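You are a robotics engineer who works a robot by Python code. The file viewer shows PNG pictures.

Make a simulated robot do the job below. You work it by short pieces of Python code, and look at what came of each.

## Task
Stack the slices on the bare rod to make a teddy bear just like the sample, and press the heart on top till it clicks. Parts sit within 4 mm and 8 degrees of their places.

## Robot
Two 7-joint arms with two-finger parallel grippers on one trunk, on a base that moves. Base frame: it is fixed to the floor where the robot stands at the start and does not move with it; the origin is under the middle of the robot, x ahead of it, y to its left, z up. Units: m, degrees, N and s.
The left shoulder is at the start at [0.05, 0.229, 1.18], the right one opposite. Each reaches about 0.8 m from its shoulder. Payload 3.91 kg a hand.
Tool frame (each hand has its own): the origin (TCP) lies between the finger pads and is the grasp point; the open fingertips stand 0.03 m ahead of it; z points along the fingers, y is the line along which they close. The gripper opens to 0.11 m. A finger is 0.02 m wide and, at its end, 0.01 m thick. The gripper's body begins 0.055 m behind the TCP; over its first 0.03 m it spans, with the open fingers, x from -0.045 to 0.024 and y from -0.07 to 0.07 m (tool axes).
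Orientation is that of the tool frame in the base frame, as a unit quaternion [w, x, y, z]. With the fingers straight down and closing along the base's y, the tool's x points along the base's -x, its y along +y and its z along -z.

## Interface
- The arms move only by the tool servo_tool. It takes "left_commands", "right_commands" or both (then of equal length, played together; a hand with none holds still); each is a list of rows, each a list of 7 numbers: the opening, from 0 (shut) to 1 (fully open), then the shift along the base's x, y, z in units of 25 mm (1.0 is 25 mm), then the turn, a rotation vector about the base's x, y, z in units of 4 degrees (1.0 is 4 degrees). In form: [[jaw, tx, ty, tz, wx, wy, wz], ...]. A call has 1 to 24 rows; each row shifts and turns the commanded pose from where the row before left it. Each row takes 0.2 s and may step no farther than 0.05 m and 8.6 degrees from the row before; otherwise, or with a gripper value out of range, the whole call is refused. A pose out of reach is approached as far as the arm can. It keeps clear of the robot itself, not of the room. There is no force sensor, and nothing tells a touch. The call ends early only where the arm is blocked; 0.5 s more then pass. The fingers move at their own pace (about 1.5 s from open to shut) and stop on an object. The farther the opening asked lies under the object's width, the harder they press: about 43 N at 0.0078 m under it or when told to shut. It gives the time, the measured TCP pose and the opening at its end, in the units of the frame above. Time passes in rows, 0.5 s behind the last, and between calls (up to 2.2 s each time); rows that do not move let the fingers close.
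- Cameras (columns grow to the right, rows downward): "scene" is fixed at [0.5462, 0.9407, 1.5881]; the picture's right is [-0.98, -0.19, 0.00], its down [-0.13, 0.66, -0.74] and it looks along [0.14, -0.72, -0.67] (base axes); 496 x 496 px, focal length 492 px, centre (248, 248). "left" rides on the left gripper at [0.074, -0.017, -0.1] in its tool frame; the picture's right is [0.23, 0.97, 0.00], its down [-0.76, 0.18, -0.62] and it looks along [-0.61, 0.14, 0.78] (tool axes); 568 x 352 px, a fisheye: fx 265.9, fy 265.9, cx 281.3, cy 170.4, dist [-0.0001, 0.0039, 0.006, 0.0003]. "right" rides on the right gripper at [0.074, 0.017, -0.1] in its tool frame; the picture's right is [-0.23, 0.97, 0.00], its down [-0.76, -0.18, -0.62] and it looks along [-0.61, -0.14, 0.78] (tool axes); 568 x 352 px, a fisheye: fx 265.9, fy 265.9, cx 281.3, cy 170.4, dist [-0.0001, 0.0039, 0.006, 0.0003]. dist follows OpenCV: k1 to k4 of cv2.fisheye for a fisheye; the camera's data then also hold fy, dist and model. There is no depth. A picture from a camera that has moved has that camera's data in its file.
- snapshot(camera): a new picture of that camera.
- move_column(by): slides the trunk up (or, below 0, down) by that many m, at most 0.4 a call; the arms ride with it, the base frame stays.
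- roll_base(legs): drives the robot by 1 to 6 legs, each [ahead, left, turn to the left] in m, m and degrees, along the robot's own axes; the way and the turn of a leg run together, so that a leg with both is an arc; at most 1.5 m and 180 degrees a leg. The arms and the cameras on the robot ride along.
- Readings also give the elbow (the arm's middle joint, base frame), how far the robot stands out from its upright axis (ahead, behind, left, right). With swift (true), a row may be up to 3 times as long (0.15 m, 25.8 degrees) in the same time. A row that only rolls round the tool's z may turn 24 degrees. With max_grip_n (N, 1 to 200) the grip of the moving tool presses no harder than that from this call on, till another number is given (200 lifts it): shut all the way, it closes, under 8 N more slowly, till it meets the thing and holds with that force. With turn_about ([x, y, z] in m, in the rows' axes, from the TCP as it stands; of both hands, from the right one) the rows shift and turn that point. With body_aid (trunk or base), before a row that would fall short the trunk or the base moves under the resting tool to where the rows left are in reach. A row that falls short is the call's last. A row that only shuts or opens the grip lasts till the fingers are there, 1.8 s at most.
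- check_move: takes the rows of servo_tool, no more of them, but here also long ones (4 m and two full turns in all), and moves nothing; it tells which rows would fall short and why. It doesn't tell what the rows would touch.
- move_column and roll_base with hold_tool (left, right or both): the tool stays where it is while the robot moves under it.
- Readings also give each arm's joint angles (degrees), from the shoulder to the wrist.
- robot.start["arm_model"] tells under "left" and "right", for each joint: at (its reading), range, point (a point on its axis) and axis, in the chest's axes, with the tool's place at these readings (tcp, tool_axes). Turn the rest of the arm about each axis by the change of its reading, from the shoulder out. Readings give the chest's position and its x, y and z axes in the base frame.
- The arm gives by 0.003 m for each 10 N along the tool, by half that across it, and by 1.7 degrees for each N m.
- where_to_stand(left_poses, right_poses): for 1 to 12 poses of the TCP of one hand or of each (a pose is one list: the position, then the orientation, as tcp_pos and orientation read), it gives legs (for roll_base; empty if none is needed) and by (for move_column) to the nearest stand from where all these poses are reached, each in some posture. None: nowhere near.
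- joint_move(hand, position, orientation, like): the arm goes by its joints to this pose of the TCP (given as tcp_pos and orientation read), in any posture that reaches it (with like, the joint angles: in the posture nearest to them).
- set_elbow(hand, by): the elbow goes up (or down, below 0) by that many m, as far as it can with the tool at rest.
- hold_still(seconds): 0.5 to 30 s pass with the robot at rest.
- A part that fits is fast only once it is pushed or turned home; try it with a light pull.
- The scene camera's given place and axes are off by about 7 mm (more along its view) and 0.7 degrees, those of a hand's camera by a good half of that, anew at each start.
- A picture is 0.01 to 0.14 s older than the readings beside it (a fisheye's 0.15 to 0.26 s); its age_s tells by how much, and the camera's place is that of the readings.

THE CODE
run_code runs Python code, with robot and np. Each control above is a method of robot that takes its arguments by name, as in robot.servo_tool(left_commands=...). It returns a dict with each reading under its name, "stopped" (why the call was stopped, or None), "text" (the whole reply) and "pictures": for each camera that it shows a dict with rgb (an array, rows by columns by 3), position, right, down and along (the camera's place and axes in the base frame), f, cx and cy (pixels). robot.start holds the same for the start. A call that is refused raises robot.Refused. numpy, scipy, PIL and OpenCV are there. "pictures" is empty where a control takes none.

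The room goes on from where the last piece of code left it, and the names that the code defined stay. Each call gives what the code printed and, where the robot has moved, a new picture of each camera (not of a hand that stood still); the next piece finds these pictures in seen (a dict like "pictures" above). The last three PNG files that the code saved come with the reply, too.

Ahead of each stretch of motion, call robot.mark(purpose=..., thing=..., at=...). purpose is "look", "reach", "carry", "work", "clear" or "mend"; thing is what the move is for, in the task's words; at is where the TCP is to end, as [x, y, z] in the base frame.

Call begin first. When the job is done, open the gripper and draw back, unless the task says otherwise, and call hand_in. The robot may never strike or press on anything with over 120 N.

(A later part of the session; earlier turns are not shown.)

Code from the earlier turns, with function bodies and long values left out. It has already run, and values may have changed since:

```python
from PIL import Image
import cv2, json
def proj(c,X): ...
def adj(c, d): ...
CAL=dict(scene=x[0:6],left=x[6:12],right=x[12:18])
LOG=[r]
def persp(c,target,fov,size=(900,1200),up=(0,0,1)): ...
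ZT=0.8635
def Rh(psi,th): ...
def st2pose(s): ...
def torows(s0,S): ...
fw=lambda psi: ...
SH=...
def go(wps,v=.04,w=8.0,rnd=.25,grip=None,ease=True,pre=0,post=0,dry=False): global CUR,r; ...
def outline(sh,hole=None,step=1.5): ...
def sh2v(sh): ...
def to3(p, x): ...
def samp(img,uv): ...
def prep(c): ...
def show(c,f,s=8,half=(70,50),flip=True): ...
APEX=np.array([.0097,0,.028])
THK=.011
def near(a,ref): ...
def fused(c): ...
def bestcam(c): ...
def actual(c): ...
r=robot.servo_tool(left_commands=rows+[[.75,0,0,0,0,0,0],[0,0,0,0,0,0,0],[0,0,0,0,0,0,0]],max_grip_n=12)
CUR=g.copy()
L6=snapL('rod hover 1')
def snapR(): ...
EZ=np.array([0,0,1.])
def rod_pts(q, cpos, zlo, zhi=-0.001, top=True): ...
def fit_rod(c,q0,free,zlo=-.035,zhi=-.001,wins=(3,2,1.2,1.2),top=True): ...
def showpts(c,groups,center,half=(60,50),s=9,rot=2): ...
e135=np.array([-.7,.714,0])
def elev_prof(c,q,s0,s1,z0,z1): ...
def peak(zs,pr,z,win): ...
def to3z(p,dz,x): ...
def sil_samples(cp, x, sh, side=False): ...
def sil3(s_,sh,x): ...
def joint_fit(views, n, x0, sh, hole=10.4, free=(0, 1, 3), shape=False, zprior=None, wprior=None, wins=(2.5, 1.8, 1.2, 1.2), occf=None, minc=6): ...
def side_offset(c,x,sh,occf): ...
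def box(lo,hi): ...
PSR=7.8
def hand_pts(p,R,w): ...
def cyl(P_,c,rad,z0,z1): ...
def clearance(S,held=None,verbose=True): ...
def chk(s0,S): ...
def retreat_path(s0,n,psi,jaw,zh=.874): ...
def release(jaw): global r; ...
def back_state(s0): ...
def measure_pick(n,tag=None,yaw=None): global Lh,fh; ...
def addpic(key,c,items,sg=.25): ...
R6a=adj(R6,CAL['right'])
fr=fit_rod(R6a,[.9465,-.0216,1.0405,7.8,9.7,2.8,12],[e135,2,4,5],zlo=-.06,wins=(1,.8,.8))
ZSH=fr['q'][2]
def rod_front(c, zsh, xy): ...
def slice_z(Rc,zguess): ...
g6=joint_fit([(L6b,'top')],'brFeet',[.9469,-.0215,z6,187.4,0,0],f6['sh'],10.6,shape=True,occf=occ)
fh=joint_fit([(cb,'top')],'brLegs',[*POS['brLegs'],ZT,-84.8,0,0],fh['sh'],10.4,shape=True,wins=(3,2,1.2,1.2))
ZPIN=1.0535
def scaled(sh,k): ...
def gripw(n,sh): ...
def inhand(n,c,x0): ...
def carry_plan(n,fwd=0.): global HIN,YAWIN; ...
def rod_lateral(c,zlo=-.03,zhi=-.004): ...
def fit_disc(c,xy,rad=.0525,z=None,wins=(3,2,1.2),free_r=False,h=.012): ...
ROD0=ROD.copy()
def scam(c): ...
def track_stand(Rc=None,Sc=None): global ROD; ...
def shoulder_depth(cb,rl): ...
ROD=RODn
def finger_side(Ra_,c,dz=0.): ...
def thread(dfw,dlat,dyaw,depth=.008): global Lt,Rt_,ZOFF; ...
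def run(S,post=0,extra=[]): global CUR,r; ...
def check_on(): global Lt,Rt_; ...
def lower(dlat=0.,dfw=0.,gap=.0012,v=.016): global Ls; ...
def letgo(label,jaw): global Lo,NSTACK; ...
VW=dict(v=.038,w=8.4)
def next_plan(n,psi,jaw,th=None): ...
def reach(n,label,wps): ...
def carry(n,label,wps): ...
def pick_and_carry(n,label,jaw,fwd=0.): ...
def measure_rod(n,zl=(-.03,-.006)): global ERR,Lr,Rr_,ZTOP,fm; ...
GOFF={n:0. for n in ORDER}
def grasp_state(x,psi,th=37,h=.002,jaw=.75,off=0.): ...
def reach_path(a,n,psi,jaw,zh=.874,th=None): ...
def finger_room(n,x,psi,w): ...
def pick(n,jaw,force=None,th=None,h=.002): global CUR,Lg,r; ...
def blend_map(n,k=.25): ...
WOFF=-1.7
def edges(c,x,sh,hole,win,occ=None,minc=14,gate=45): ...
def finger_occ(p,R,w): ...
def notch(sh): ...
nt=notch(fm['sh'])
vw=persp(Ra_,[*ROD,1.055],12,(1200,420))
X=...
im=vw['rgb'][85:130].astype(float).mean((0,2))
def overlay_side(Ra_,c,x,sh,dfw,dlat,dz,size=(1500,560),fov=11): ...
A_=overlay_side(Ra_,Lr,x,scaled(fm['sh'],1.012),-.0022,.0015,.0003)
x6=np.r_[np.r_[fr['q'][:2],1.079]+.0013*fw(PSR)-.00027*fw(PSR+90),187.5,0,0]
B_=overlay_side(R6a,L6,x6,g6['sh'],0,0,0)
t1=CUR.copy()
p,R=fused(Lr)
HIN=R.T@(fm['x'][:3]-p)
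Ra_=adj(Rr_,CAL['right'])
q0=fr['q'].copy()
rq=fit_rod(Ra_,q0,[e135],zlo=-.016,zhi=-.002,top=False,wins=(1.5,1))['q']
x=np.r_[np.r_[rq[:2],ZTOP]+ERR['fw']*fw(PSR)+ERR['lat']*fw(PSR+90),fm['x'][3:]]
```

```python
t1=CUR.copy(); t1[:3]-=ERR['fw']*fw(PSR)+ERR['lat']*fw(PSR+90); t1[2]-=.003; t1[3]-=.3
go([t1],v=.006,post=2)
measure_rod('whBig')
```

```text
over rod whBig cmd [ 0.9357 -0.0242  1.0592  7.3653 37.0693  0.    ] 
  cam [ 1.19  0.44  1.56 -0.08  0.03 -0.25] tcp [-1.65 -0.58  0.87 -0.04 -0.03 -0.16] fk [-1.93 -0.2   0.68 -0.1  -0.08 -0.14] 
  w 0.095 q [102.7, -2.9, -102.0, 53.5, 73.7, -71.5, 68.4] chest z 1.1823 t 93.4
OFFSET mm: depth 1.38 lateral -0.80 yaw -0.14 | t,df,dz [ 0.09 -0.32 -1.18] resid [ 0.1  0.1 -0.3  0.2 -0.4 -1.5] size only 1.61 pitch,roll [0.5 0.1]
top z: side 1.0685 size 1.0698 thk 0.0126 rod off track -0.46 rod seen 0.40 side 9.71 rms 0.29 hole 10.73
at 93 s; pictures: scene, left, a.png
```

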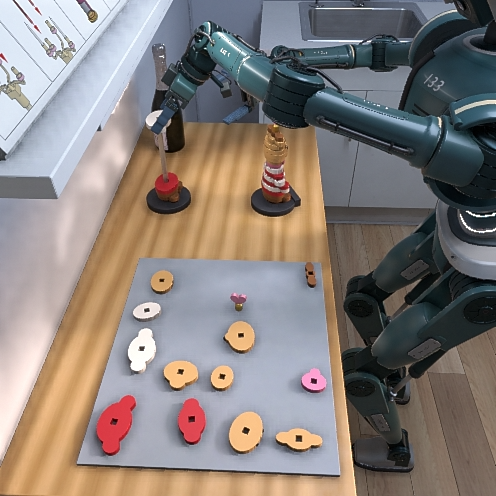

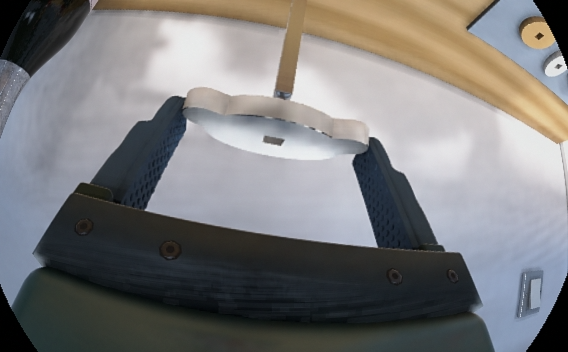

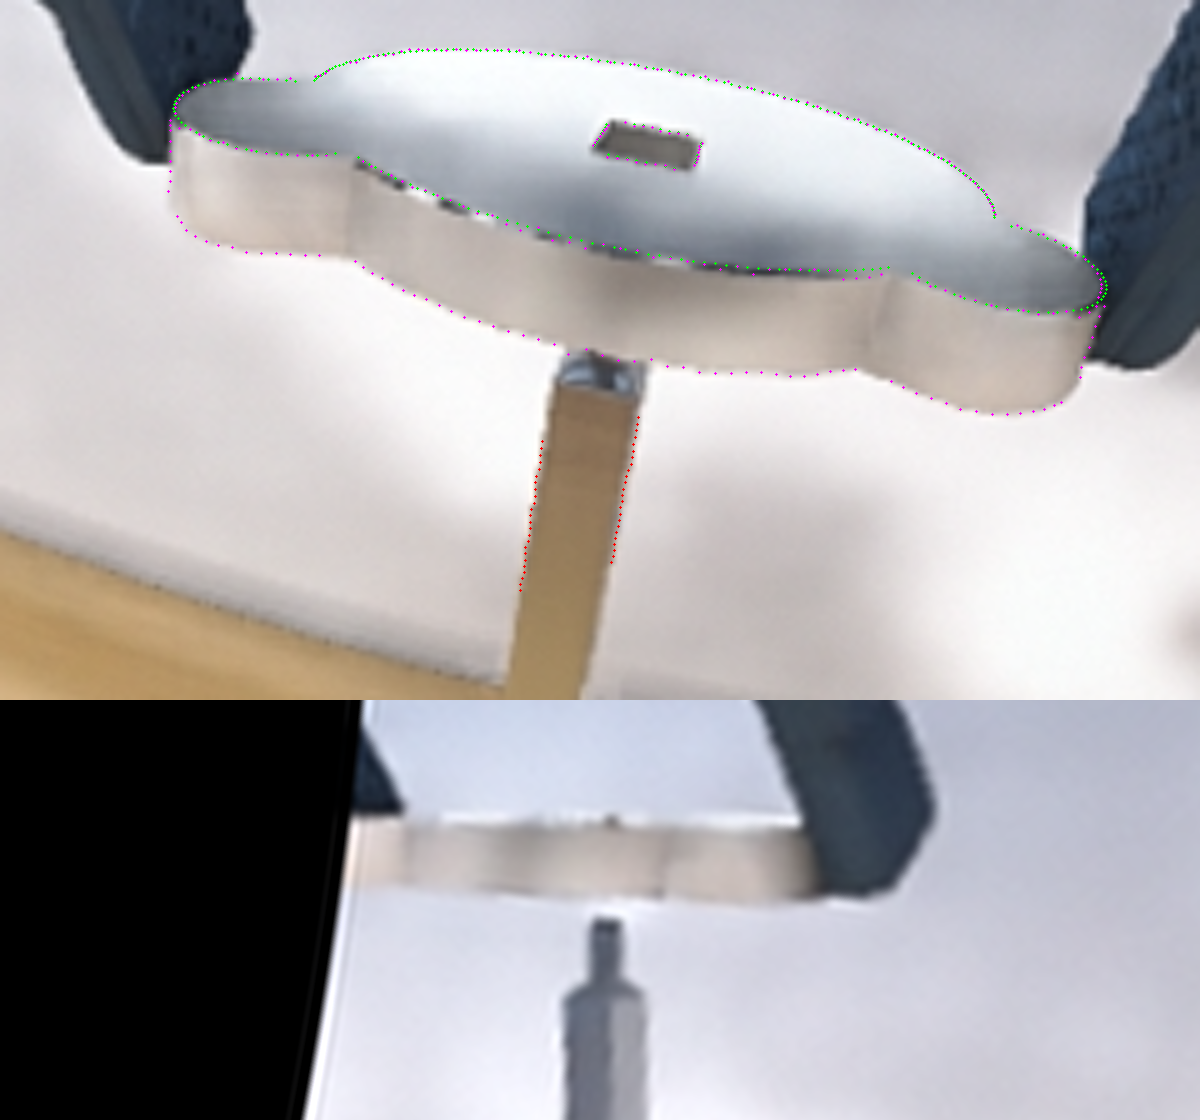

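```python
def plan(s0,wps,v=.04,w=8.0,rnd=.25,ease=True,settle=False):
    W=np.array([s0]+[list(x) for x in wps],float)
    def seglen(a,b):
        pa,_=st2pose(a);pb,_=st2pose(b)
        return max(np.linalg.norm(pb-pa)/v,np.linalg.norm(b[:3]-a[:3])/v,np.hypot(b[3]-a[3],b[4]-a[4])/w,1e-6)
    Ls=[seglen(W[i],W[i+1]) for i in range(len(W)-1)]
    cur=W[0]; pts=[W[0]]
    for i in range(1,len(W)-1):
        r_=rnd*2*min(Ls[i-1],Ls[i]); a=W[i]+(W[i-1]-W[i])*min(.5,r_/Ls[i-1]); b=W[i]+(W[i+1]-W[i])*min(.5,r_/Ls[i])
        pts+=list(np.linspace(cur,a,40)[1:])
        pts+=[(1-t)**2*a+2*t*(1-t)*W[i]+t*t*b for t in np.linspace(0,1,30)[1:]]; cur=b
    pts+=list(np.linspace(cur,W[-1],40)[1:]); pts=np.array(pts)
    d=np.r_[0,np.cumsum([seglen(pts[i],pts[i+1]) for i in range(len(pts)-1)])]
    n=max(int(np.ceil(d[-1]-1e-3)),1); wt=np.ones(n)
    if ease and n>=3: wt=np.r_[.55,np.ones(n-1),.45]
    if settle: wt=np.r_[wt,.07,.008] if v>.02 else np.r_[wt,.03]
    ts=np.cumsum(wt)/wt.sum()*d[-1]
    return np.array([[np.interp(t,d,pts[:,k]) for k in range(6)] for t in ts])
def go(wps,v=.04,w=8.0,rnd=.25,ease=True,post=0,dry=False):
    global CUR,r
    S=plan(CUR,wps,v,w,rnd,ease,settle=post>0); rows=torows(CUR,S)
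    if dry: return rows
    hold=False
    if 24<len(rows)<=26 and post: S=plan(CUR,wps,v,w,rnd,ease); rows=torows(CUR,S); hold=True
    k=int(np.ceil(len(rows)/24)); m=int(np.ceil(len(rows)/k))
    for i in range(k):
        r=robot.servo_tool(left_commands=rows[i*m:(i+1)*m]); LOG.append(r)
        if r['stopped']: print('STOPPED',r['text']); raise RuntimeError('stopped')
    CUR=S[-1].copy()
    if hold: r=robot.hold_still(seconds=.5)
    return len(rows)
def thread(dfw,dlat,dyaw,depth=.008):
    global ZOFF
    ZOFF=CUR[2]-(ZTOP-THK)
    t1=CUR.copy(); t1[:3]-=dfw*fw(PSR)+dlat*fw(PSR+90); t1[3]-=dyaw; t1[2]=max(CUR[2]-.004,min(CUR[2],ZPIN+.004+ZOFF))
    t2=t1.copy(); t2[2]=ZSH+.005+ZOFF; t3=t1.copy(); t3[2]=ZSH-depth+ZOFF
    S=np.vstack([plan(CUR,[t1],v=.005,ease=False),plan(t1,[t2],v=.006,ease=False),plan(t2,[t3],v=.004,ease=False,settle=True)]); run(S); check_on()
r=robot.hold_still(seconds=.5); measure_rod('whBig')
```

```text
over rod whBig cmd [ 0.9357 -0.0242  1.0592  7.3653 37.0693  0.    ] 
  cam [ 1.16  0.47  1.41 -0.07  0.01 -0.25] tcp [-1.65 -0.58  0.77 -0.04 -0.03 -0.16] fk [-1.5   0.35  0.87 -0.   -0.06 -0.16] 
  w 0.095 q [102.7, -2.9, -102.0, 53.4, 73.7, -71.5, 68.4] chest z 1.1823 t 93.9
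OFFSET mm: depth 1.56 lateral -0.69 yaw 0.00 | t,df,dz [ 0.05 -0.26 -1.31] resid [ 0.1  0.1 -0.5  0.5 -0.3 -1.6] size only 1.77 pitch,roll [0.4 0.2]
top z: side 1.0684 size 1.0698 thk 0.0126 rod off track -0.23 rod seen 0.50 side 9.70 rms 0.29 hole 10.78
at 94 s; pictures: scene, a.png
```

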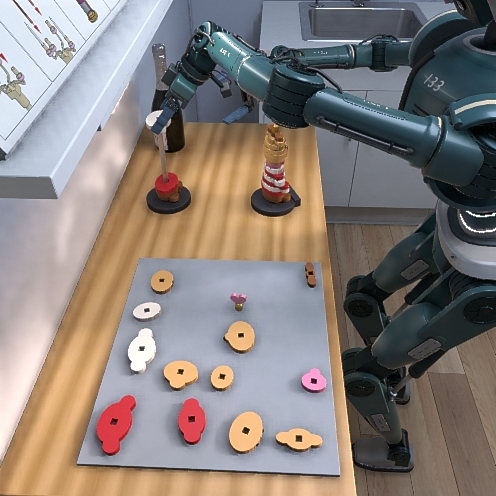

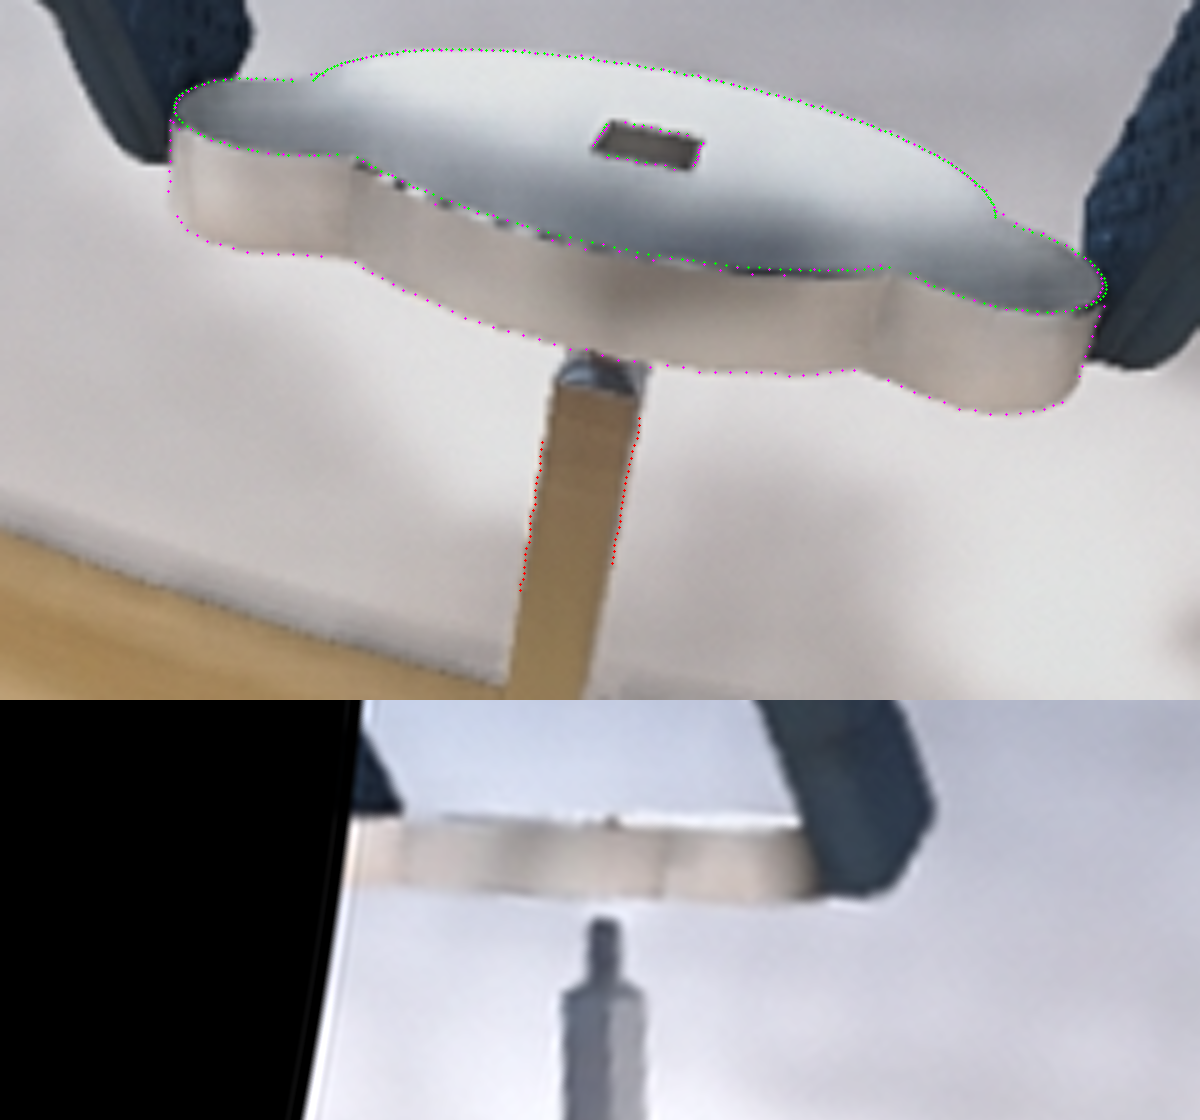

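```python
thread(.0011,-.0005,0.)
```

```text
on rod cmd [ 0.9346 -0.0239  1.0343  7.3653 37.0693  0.    ] 
  cam [ 2.11 -1.2   1.48  0.01  0.14 -0.17] tcp [-1.44 -1.83  1.02  0.07  0.08 -0.2 ] fk [-0.25  1.08  1.67  0.01  0.17 -0.24] 
  w 0.095 q [101.2, -2.6, -104.6, 54.9, 72.9, -69.0, 71.0] chest z 1.1835 t 95.6
slip in hand px [-0.0394  0.048 ] pitch,roll [0.5 0. ] | hole-rod lateral -0.13 | rod pushed in side view 0.29 rod seen -0.60 finger [0.8885 0.7979]
at 96 s; pictures: scene, left, a.png
```

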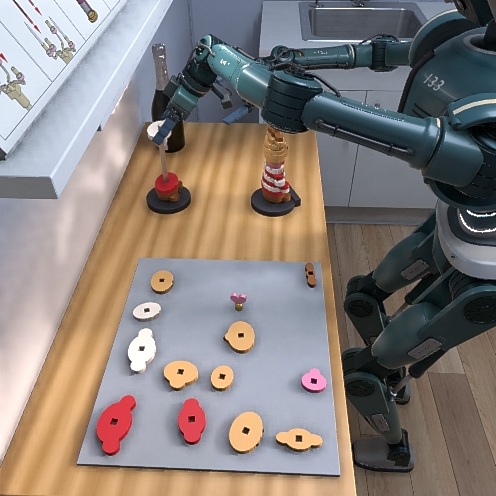

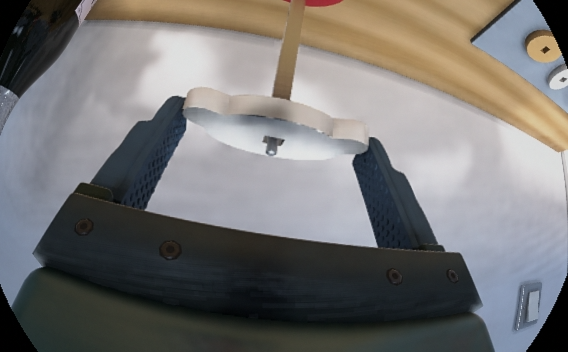

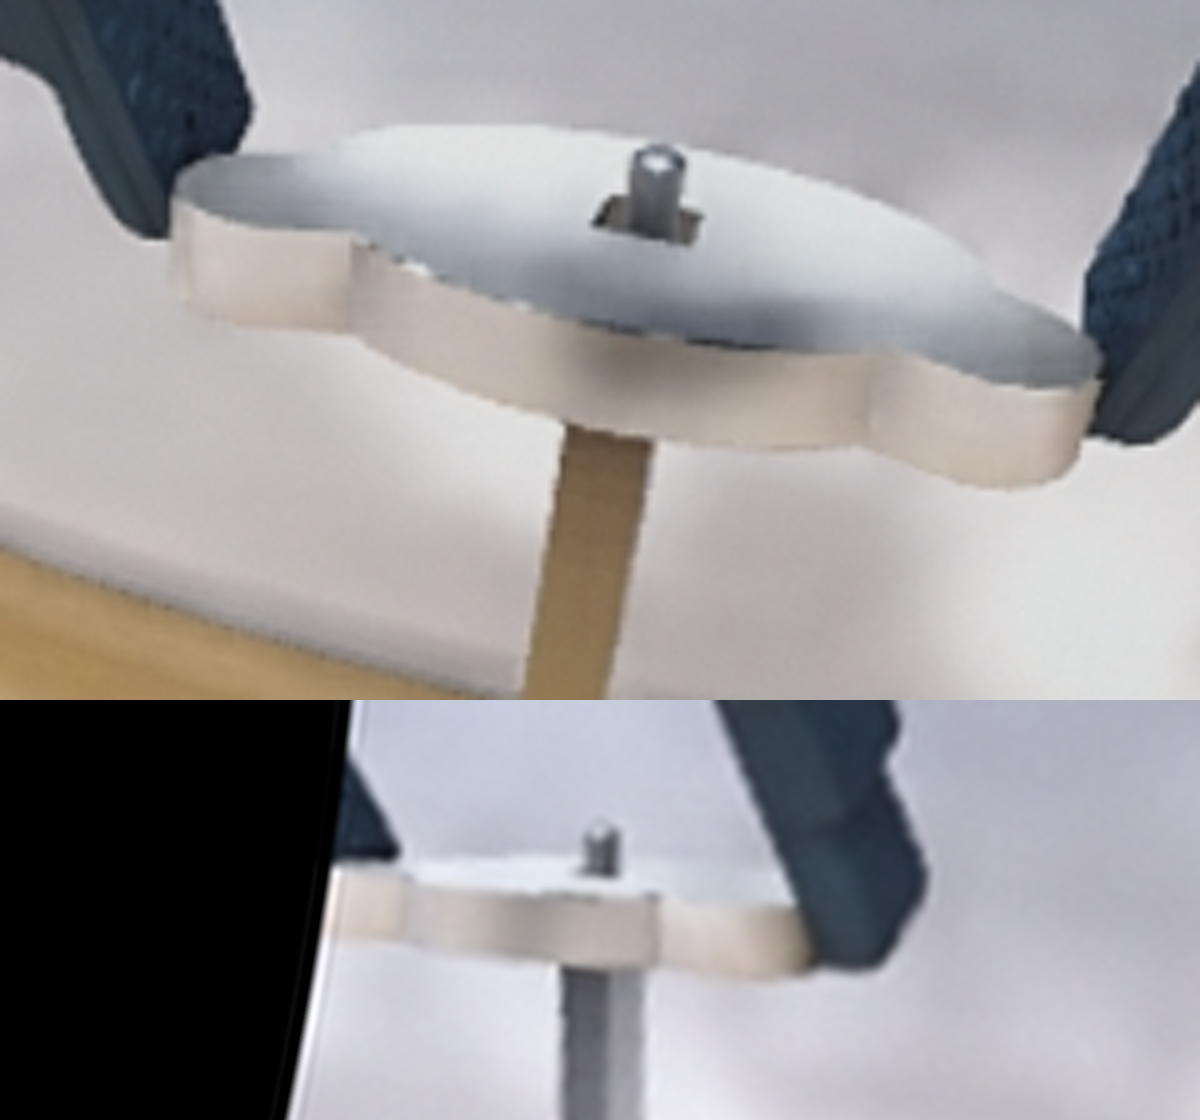

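```python
BIAS=np.array([0,-.0004,0.])
lower(-.0002,.0003,gap=.001,v=.013); letgo('fifth slice',1.)
wps,ok=next_plan('redBig',1.3,1.)
if ok: reach('redBig','sixth slice (wide red with paws)',wps)
```

```text
seat cmd [ 0.9349 -0.024   0.9023  7.3653 37.0693  0.    ] 
  cam [ 1.01 -0.53  1.28 -0.02 -0.04 -0.16] tcp [-1.62  0.43  0.81 -0.04 -0.03 -0.16] fk [-0.98  0.    0.73  0.   -0.1  -0.24] 
  w 0.095 q [87.6, -5.0, -110.0, 50.5, 63.3, -59.6, 77.4] chest z 1.1853 t 98.3
released cmd [ 0.9349 -0.024   0.9023  7.3653 37.0693  1.    ] 
  cam [ 1.14 -0.53  1.43 -0.03 -0.01 -0.16] tcp [-1.42  0.43  0.91 -0.04 -0.03 -0.16] fk [-0.59  0.53  0.91  0.02 -0.07 -0.19] 
  w 0.1097 q [87.6, -5.0, -110.0, 50.4, 63.3, -59.6, 77.3] chest z 1.1853 t 98.9
settled by mm [ 0.5208  0.1895 -1.3485] px [ 0.4523 -1.9412] yaw 187.5
20 rows; clearance {'sample': (0.025, 1), 'rod': (0.028, 2), 'shelf': (0.166, 4), 'rhand': (0.082, 0), 'heart': (0.102, 11)} 
  q end [  90.   71. -118.   64.  113.  -29.  -16.] q range [  90.   -3. -121.   56.   58.  -66.  -16.] [ 104.   74. -109.  101.  113.  -29.   85.]
check: every row is in reach
stand moved mm: side [-1.1611 -1.351 ] 118 scene [-1.4052 -1.1722] 138 ROD [ 0.9456 -0.0224]
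hover redBig cmd [ 0.8283  0.5852  0.874   1.3    37.      1.    ] 
  cam [ 0.85 -1.5   1.55 -0.26 -0.23  0.01] tcp [-0.08 -1.14  1.77 -0.14 -0.16  0.22] fk [-0.09 -0.06  1.83 -0.18 -0.18  0.14] 
  w 0.1097 q [89.8, 71.2, -117.0, 64.3, 112.6, -29.5, -15.7] chest z 1.1853 t 103.6
redBig x [  0.8434   0.5849   0.8588 181.8576] vs map mm [ 4.5608 -0.5757] shape [25.9044 35.0061  9.2369 37.9653 12.3475 12.7065] hole 10.8 rms 0.27 293
at 104 s; pictures: scene, left, b.png, a.png
```

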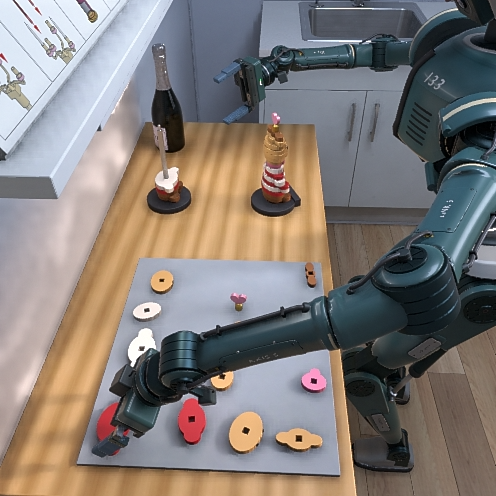

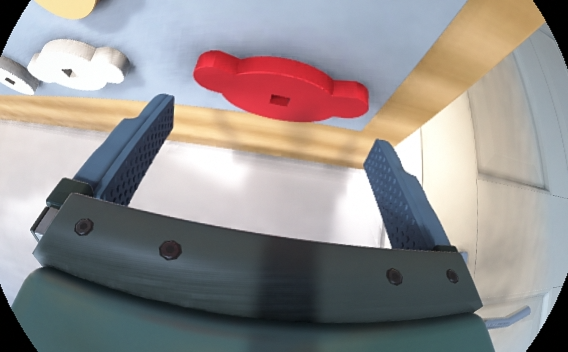

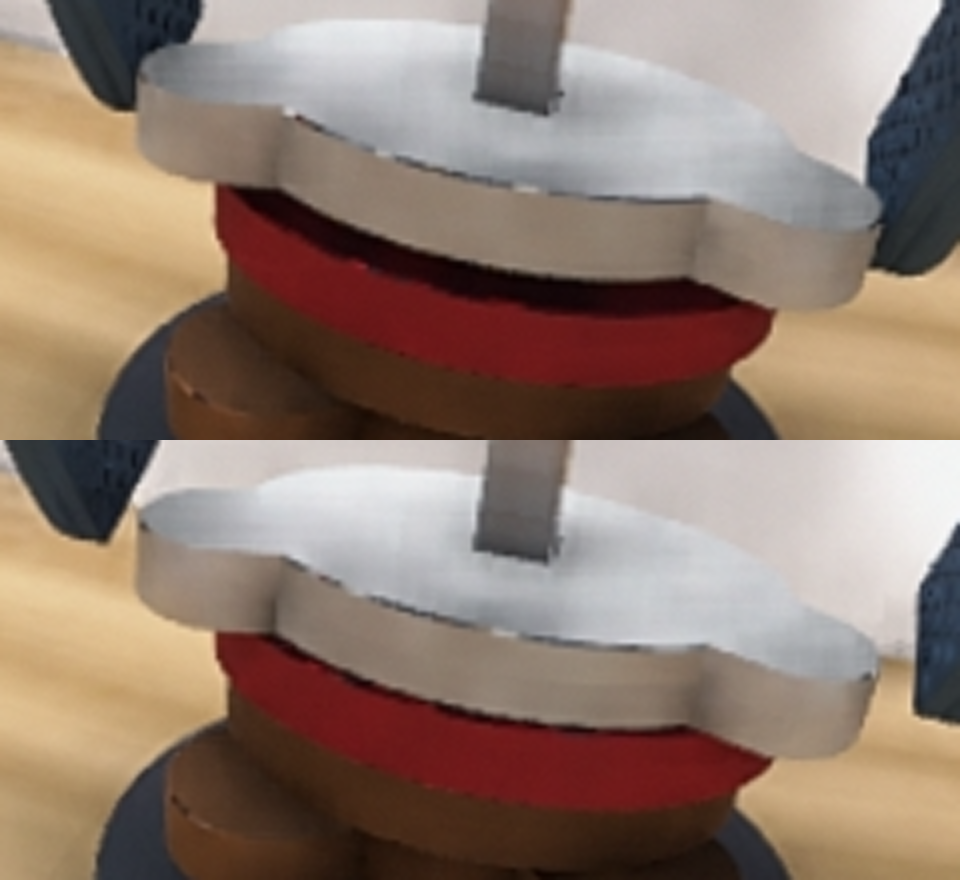

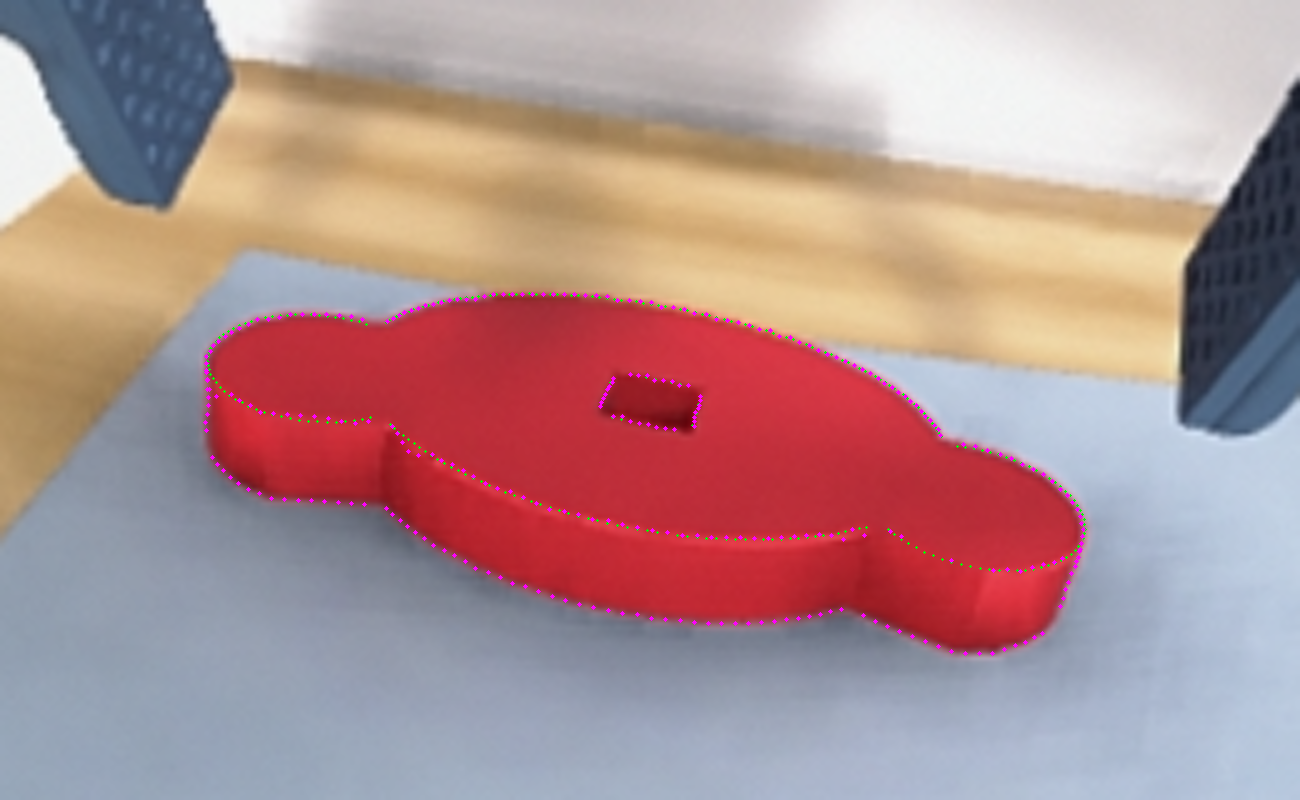

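```python
def pick_and_carry(n,label,jaw,force=None):
    global WOFF
    force=force or (22 if GOFF[n] else 12); WOFF=-.075*force
    blend_map(n); wg=pick(n,jaw,force,h=.0025); print('grip width',wg,'fitted',gripw(n,SH[n]))
    wps,f,cb=carry_plan(n); Image.fromarray(show(cb,f,5,(130,70))).save('b.png')
    S=plan(CUR,wps,**VW); cl=clearance(S,held=wg); t=chk(CUR,S)
    ok=abs(wg*1000-WOFF-gripw(n,SH[n]))<2.2 and 'every row is in reach' in t and min(v_[0] for k_,v_ in cl.items() if k_!='ikfail')>.004 and f['rms']<.6
    if ok: carry(n,label,wps)
    else: print('NOT CARRIED')
    return wps
wps=pick_and_carry('redBig','sixth slice (wide red with paws)',1.)
```

```text
room {'redBig': 4.3}
grip redBig cmd [ 0.8312  0.5854  0.8486  2.0637 37.194   0.    ] 
  cam [ 0.51  0.79  3.17 -0.11  0.2   0.29] tcp [-1.19  0.64  2.09 -0.03  0.01  0.28] fk [-0.72  0.37  1.54 -0.16  0.03  0.21] 
  w 0.0986 q [84.5, 69.1, -115.5, 61.5, 115.6, -25.9, -17.6] chest z 1.1853 t 105.7
grip width 0.0986 fitted 101.34358282307161
in hand: scale 0.969 hole from apex fwd,left,up mm [11.2371  0.3138  8.6574] yaw -0.3 rms 0.31
20 rows; clearance {'sample': (0.084, 19), 'rod': (0.028, 17), 'shelf': (0.046, 17), 'rhand': (0.095, 19), 'heart': (0.137, 6), 'held-rod': (0.015, 19), 'held-heart': (0.16, 7)} 
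  q end [ 106.   -4. -109.   53.   80.  -69.   70.] q range [  88.   -4. -123.   53.   69.  -69.  -15.] [ 111.   73. -109.   96.  113.  -28.   73.]
check: every row is in reach
over rod redBig cmd [ 0.9345 -0.0239  1.0658  8.1016 37.2888  0.    ] 
  cam [-0.77 -0.18  0.63  0.06  0.02  0.05] tcp [-0.89 -0.66 -0.29  0.02  0.02  0.04] fk [ 0.14 -0.71  1.11  0.04 -0.05  0.06] 
  w 0.0986 q [106.1, -4.2, -107.4, 52.7, 79.4, -69.7, 69.3] chest z 1.1815 t 110.3
OFFSET mm: depth -2.37 lateral 0.07 yaw 0.48 | t,df,dz [-0.18 -0.03 -0.31] resid [-0.2 -0.2 -0.7  1.  -0.  -0.4] size only -2.16 pitch,roll [-0.8  0.1]
top z: side 1.0756 size 1.0757 thk 0.0119 rod off track -0.26 rod seen -0.32 side 9.89 rms 0.31 hole 10.74
at 110 s; pictures: scene, left, b.png, a.png
```

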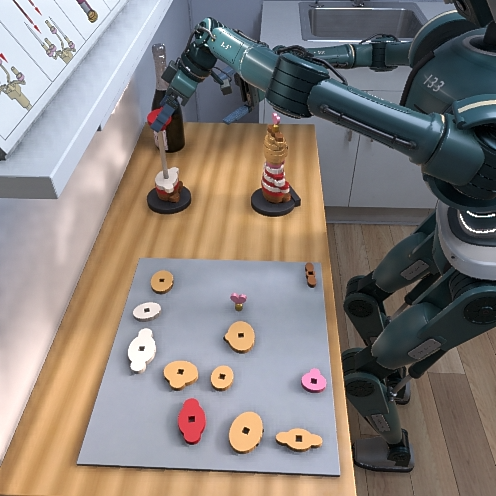

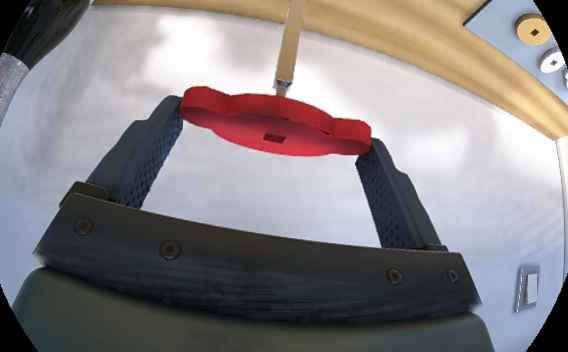

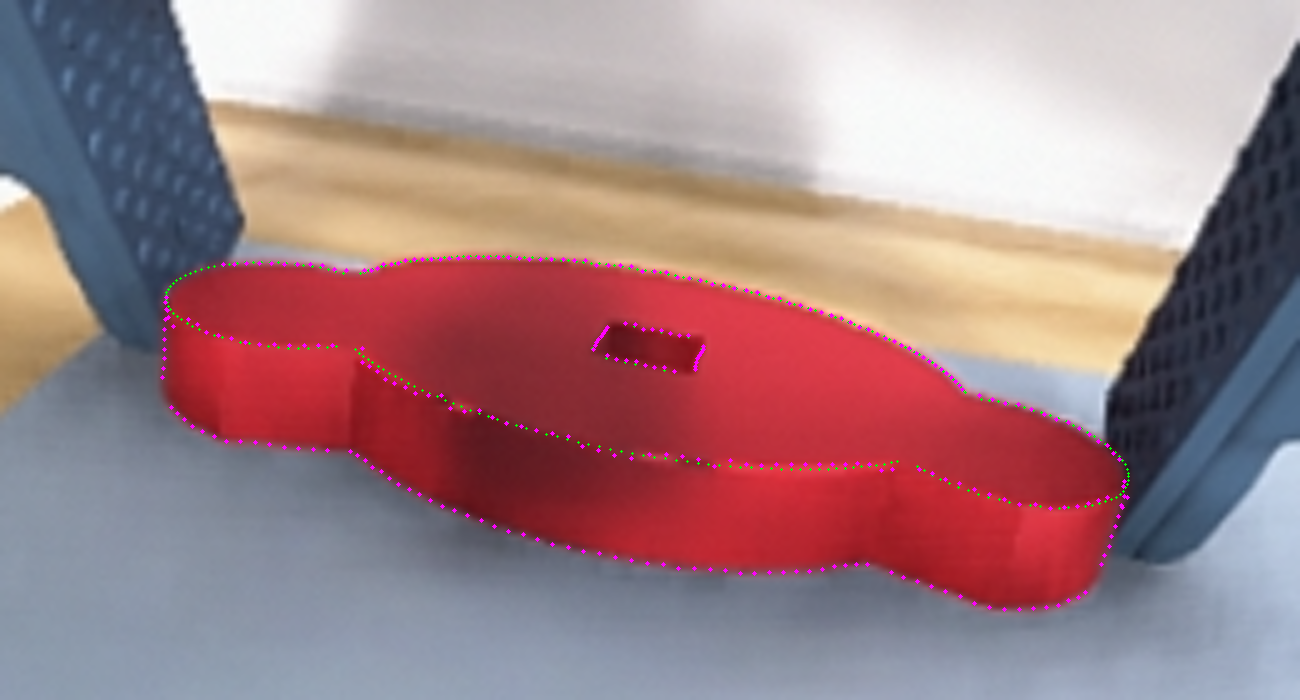

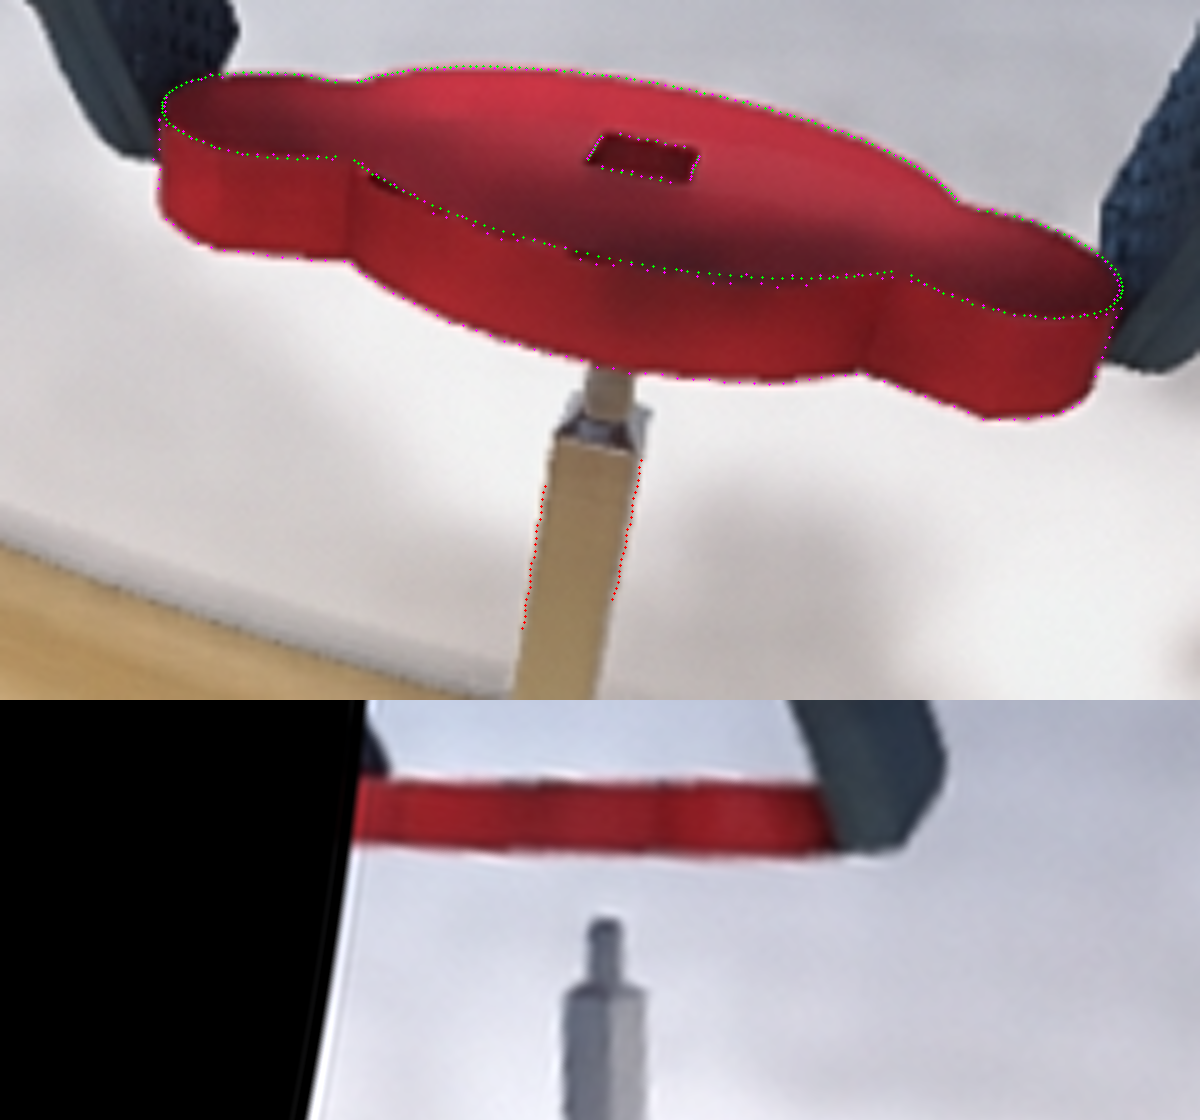

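```python
def carry_plan(n,fwd=0.):
    global HIN,YAWIN
    psi=CUR[3]; x0=[*fh['x'][:2],ZT,psi+180,0,0]
    f,Xs,k,cb,occ,p,R=inhand(n,Lg,x0); a_=actual(Lg); X=.88*Xs+.12*f['x'][:3]
    HIN=R.T@(X-p); YAWIN=near(f['x'][3]-180-a_[3],0)
    print('in hand: scale',round(k,4),'hole from apex fwd,left,up mm',np.array([(X-a_[:3])@fw(psi),(X-a_[:3])@fw(psi+90),X[2]-a_[2]])*1000,'yaw',round(YAWIN,2),'rms',round(f['rms'],2))
    pr=PSR-YAWIN-.2; R=Rh(pr,a_[4]); tcp=np.r_[ROD,ZPIN+.009+THK]-R@HIN-BIAS
    e=np.r_[tcp+R@APEX,pr,a_[4],0.]
    a=CUR.copy(); a[2]+=.065
    d=(e-a)[:3]*[1,1,0]; d/=np.linalg.norm(d); m=e.copy(); m[:3]+=-.045*d+[0,0,.018]; m[3]=e[3]+(a[3]-e[3])*.07
    return [a,m,e],f,cb
thread(-.0022,ERR['lat'],ERR['yaw'])
```

```text
on rod cmd [ 0.9367 -0.0237  1.0338  7.6237 37.2888  0.    ] 
  cam [ 0.61 -0.79  2.44 -0.03  0.05  0.01] tcp [-0.96 -1.3   0.57 -0.11  0.02  0.01] fk [ 0.1  -0.15  1.53 -0.04  0.07  0.13] 
  w 0.0986 q [103.1, -3.8, -108.5, 53.8, 76.7, -67.3, 71.1] chest z 1.1815 t 112.5
slip in hand px [0.1205 0.0047] pitch,roll [-0.1  0.1] | hole-rod lateral -0.19 | rod pushed in side view -0.01 rod seen -0.34 finger [0.3208 0.3473]
at 112 s; pictures: scene, left, a.png
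```

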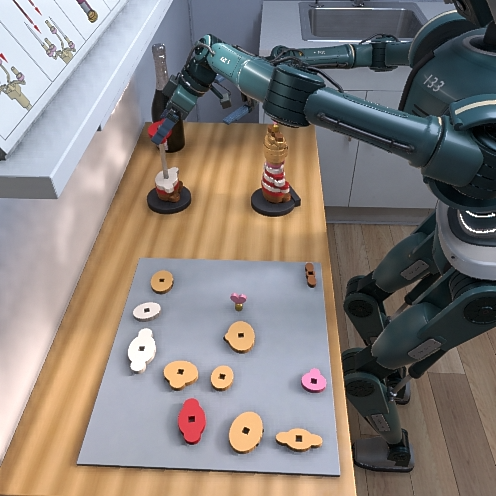

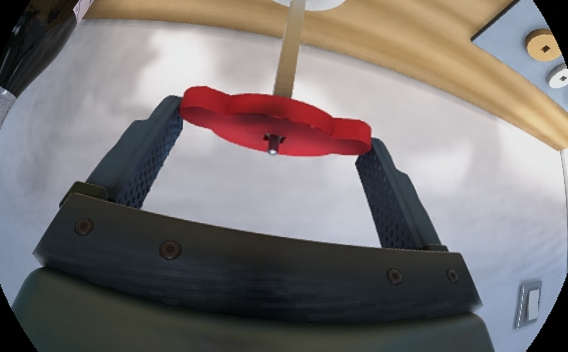

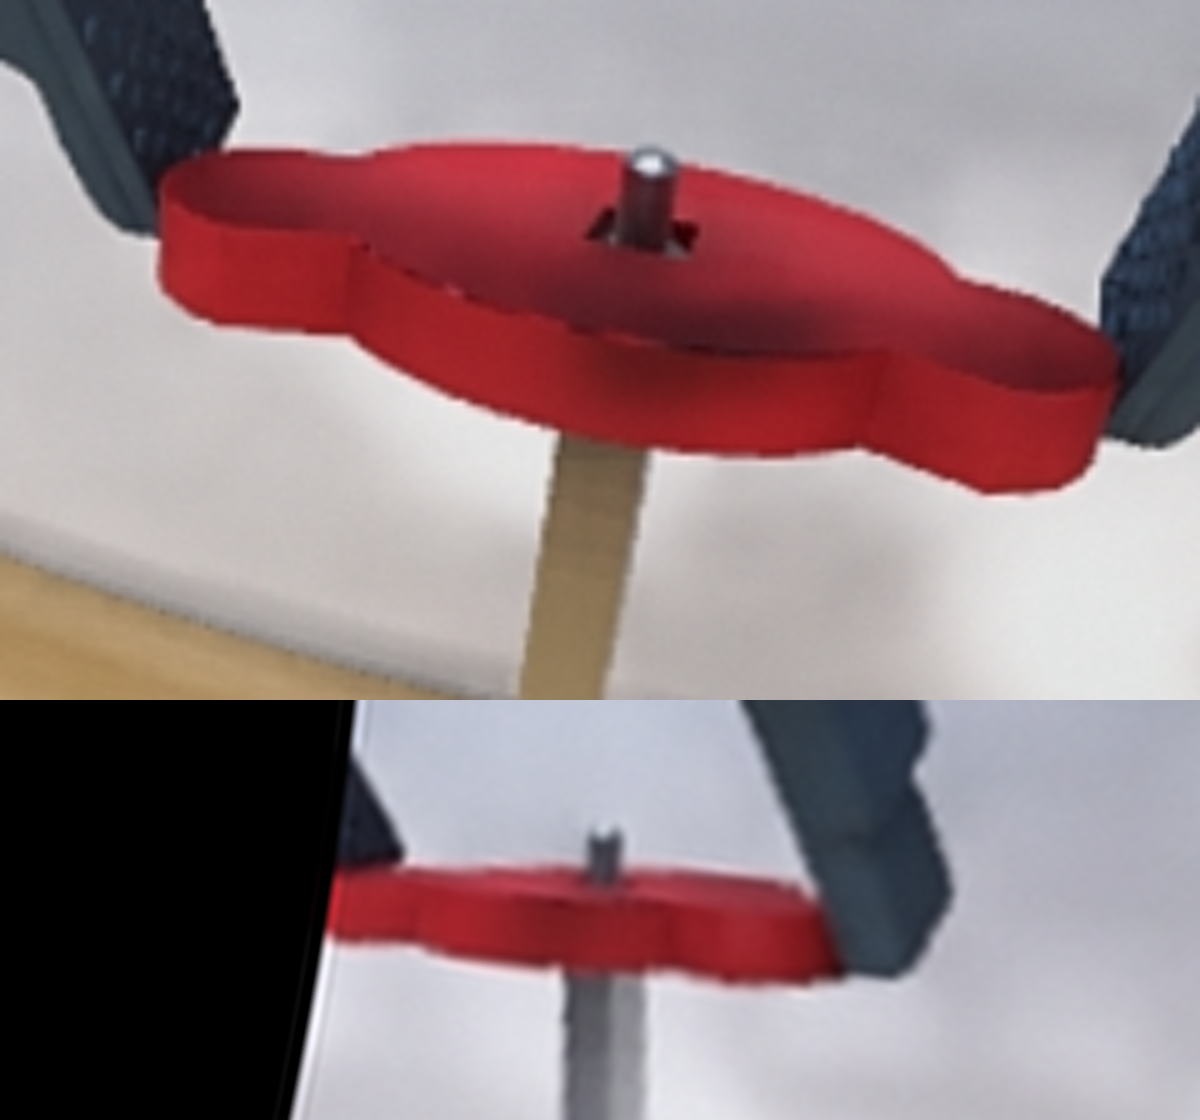

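```python
lower(0.,.0003,gap=.001,v=.013); letgo('sixth slice',1.)
wps,ok=next_plan('whSide',8.8,.965)
if ok: reach('whSide','seventh slice (white with side arms)',wps)
```

```text
seat cmd [ 0.937  -0.0236  0.9128  7.6237 37.2888  0.    ] 
  cam [ 1.65 -0.65  0.96  0.02  0.04  0.17] tcp [-1.11 -1.12  1.49  0.07  0.14  0.18] fk [-0.2  -0.4   1.15 -0.    0.06  0.18] 
  w 0.0986 q [91.6, -6.2, -115.6, 50.5, 69.5, -58.0, 78.1] chest z 1.1825 t 115.0
released cmd [ 0.937  -0.0236  0.9128  7.6237 37.2888  1.    ] 
  cam [ 0.17 -0.48  2.84  0.    0.04  0.1 ] tcp [-1.21 -0.72  2.69  0.07  0.14  0.18] fk [-0.52 -1.09  2.25 -0.03  0.08  0.16] 
  w 0.1101 q [91.7, -6.2, -115.5, 50.6, 69.5, -58.1, 78.1] chest z 1.1825 t 116.2
settled by mm [ 0.5217  0.3922 -1.1784] px [ 0.7386 -1.5449] yaw 187.0
16 rows; clearance {'sample': (0.027, 1), 'rod': (0.024, 2), 'shelf': (0.156, 3), 'rhand': (0.085, 0), 'heart': (0.074, 15)} 
  q end [ 103.   63. -132.   89.   62.  -31.   56.] q range [  94.   -4. -132.   57.   60.  -63.   52.] [ 110.   65. -115.  100.   69.  -31.   88.]
check: every row is in reach
stand moved mm: side [-1.3605 -1.3001] 117 scene [-1.5226 -1.1208] 147 ROD [ 0.9455 -0.0223]
hover whSide cmd [ 0.8447  0.4416  0.874   8.8    37.      0.965 ] 
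  cam [-0.46 -2.03  1.66 -0.06  0.09 -0.31] tcp [-1.43 -1.5   0.71  0.05  0.07 -0.31] fk [-1.88 -1.51  0.48 -0.08  0.02 -0.18] 
  w 0.1068 q [97.0, 65.7, -122.8, 89.4, 61.3, -35.0, 52.8] chest z 1.1797 t 120.0
whSide x [  0.8459   0.4412   0.8588 189.1492] vs map mm [-0.2699 -0.6173] shape [23.3071 31.7916  0.0572 34.8743 12.2905 11.7375] hole 10.53 rms 0.22 275
at 120 s; pictures: scene, left, b.png, a.png
```

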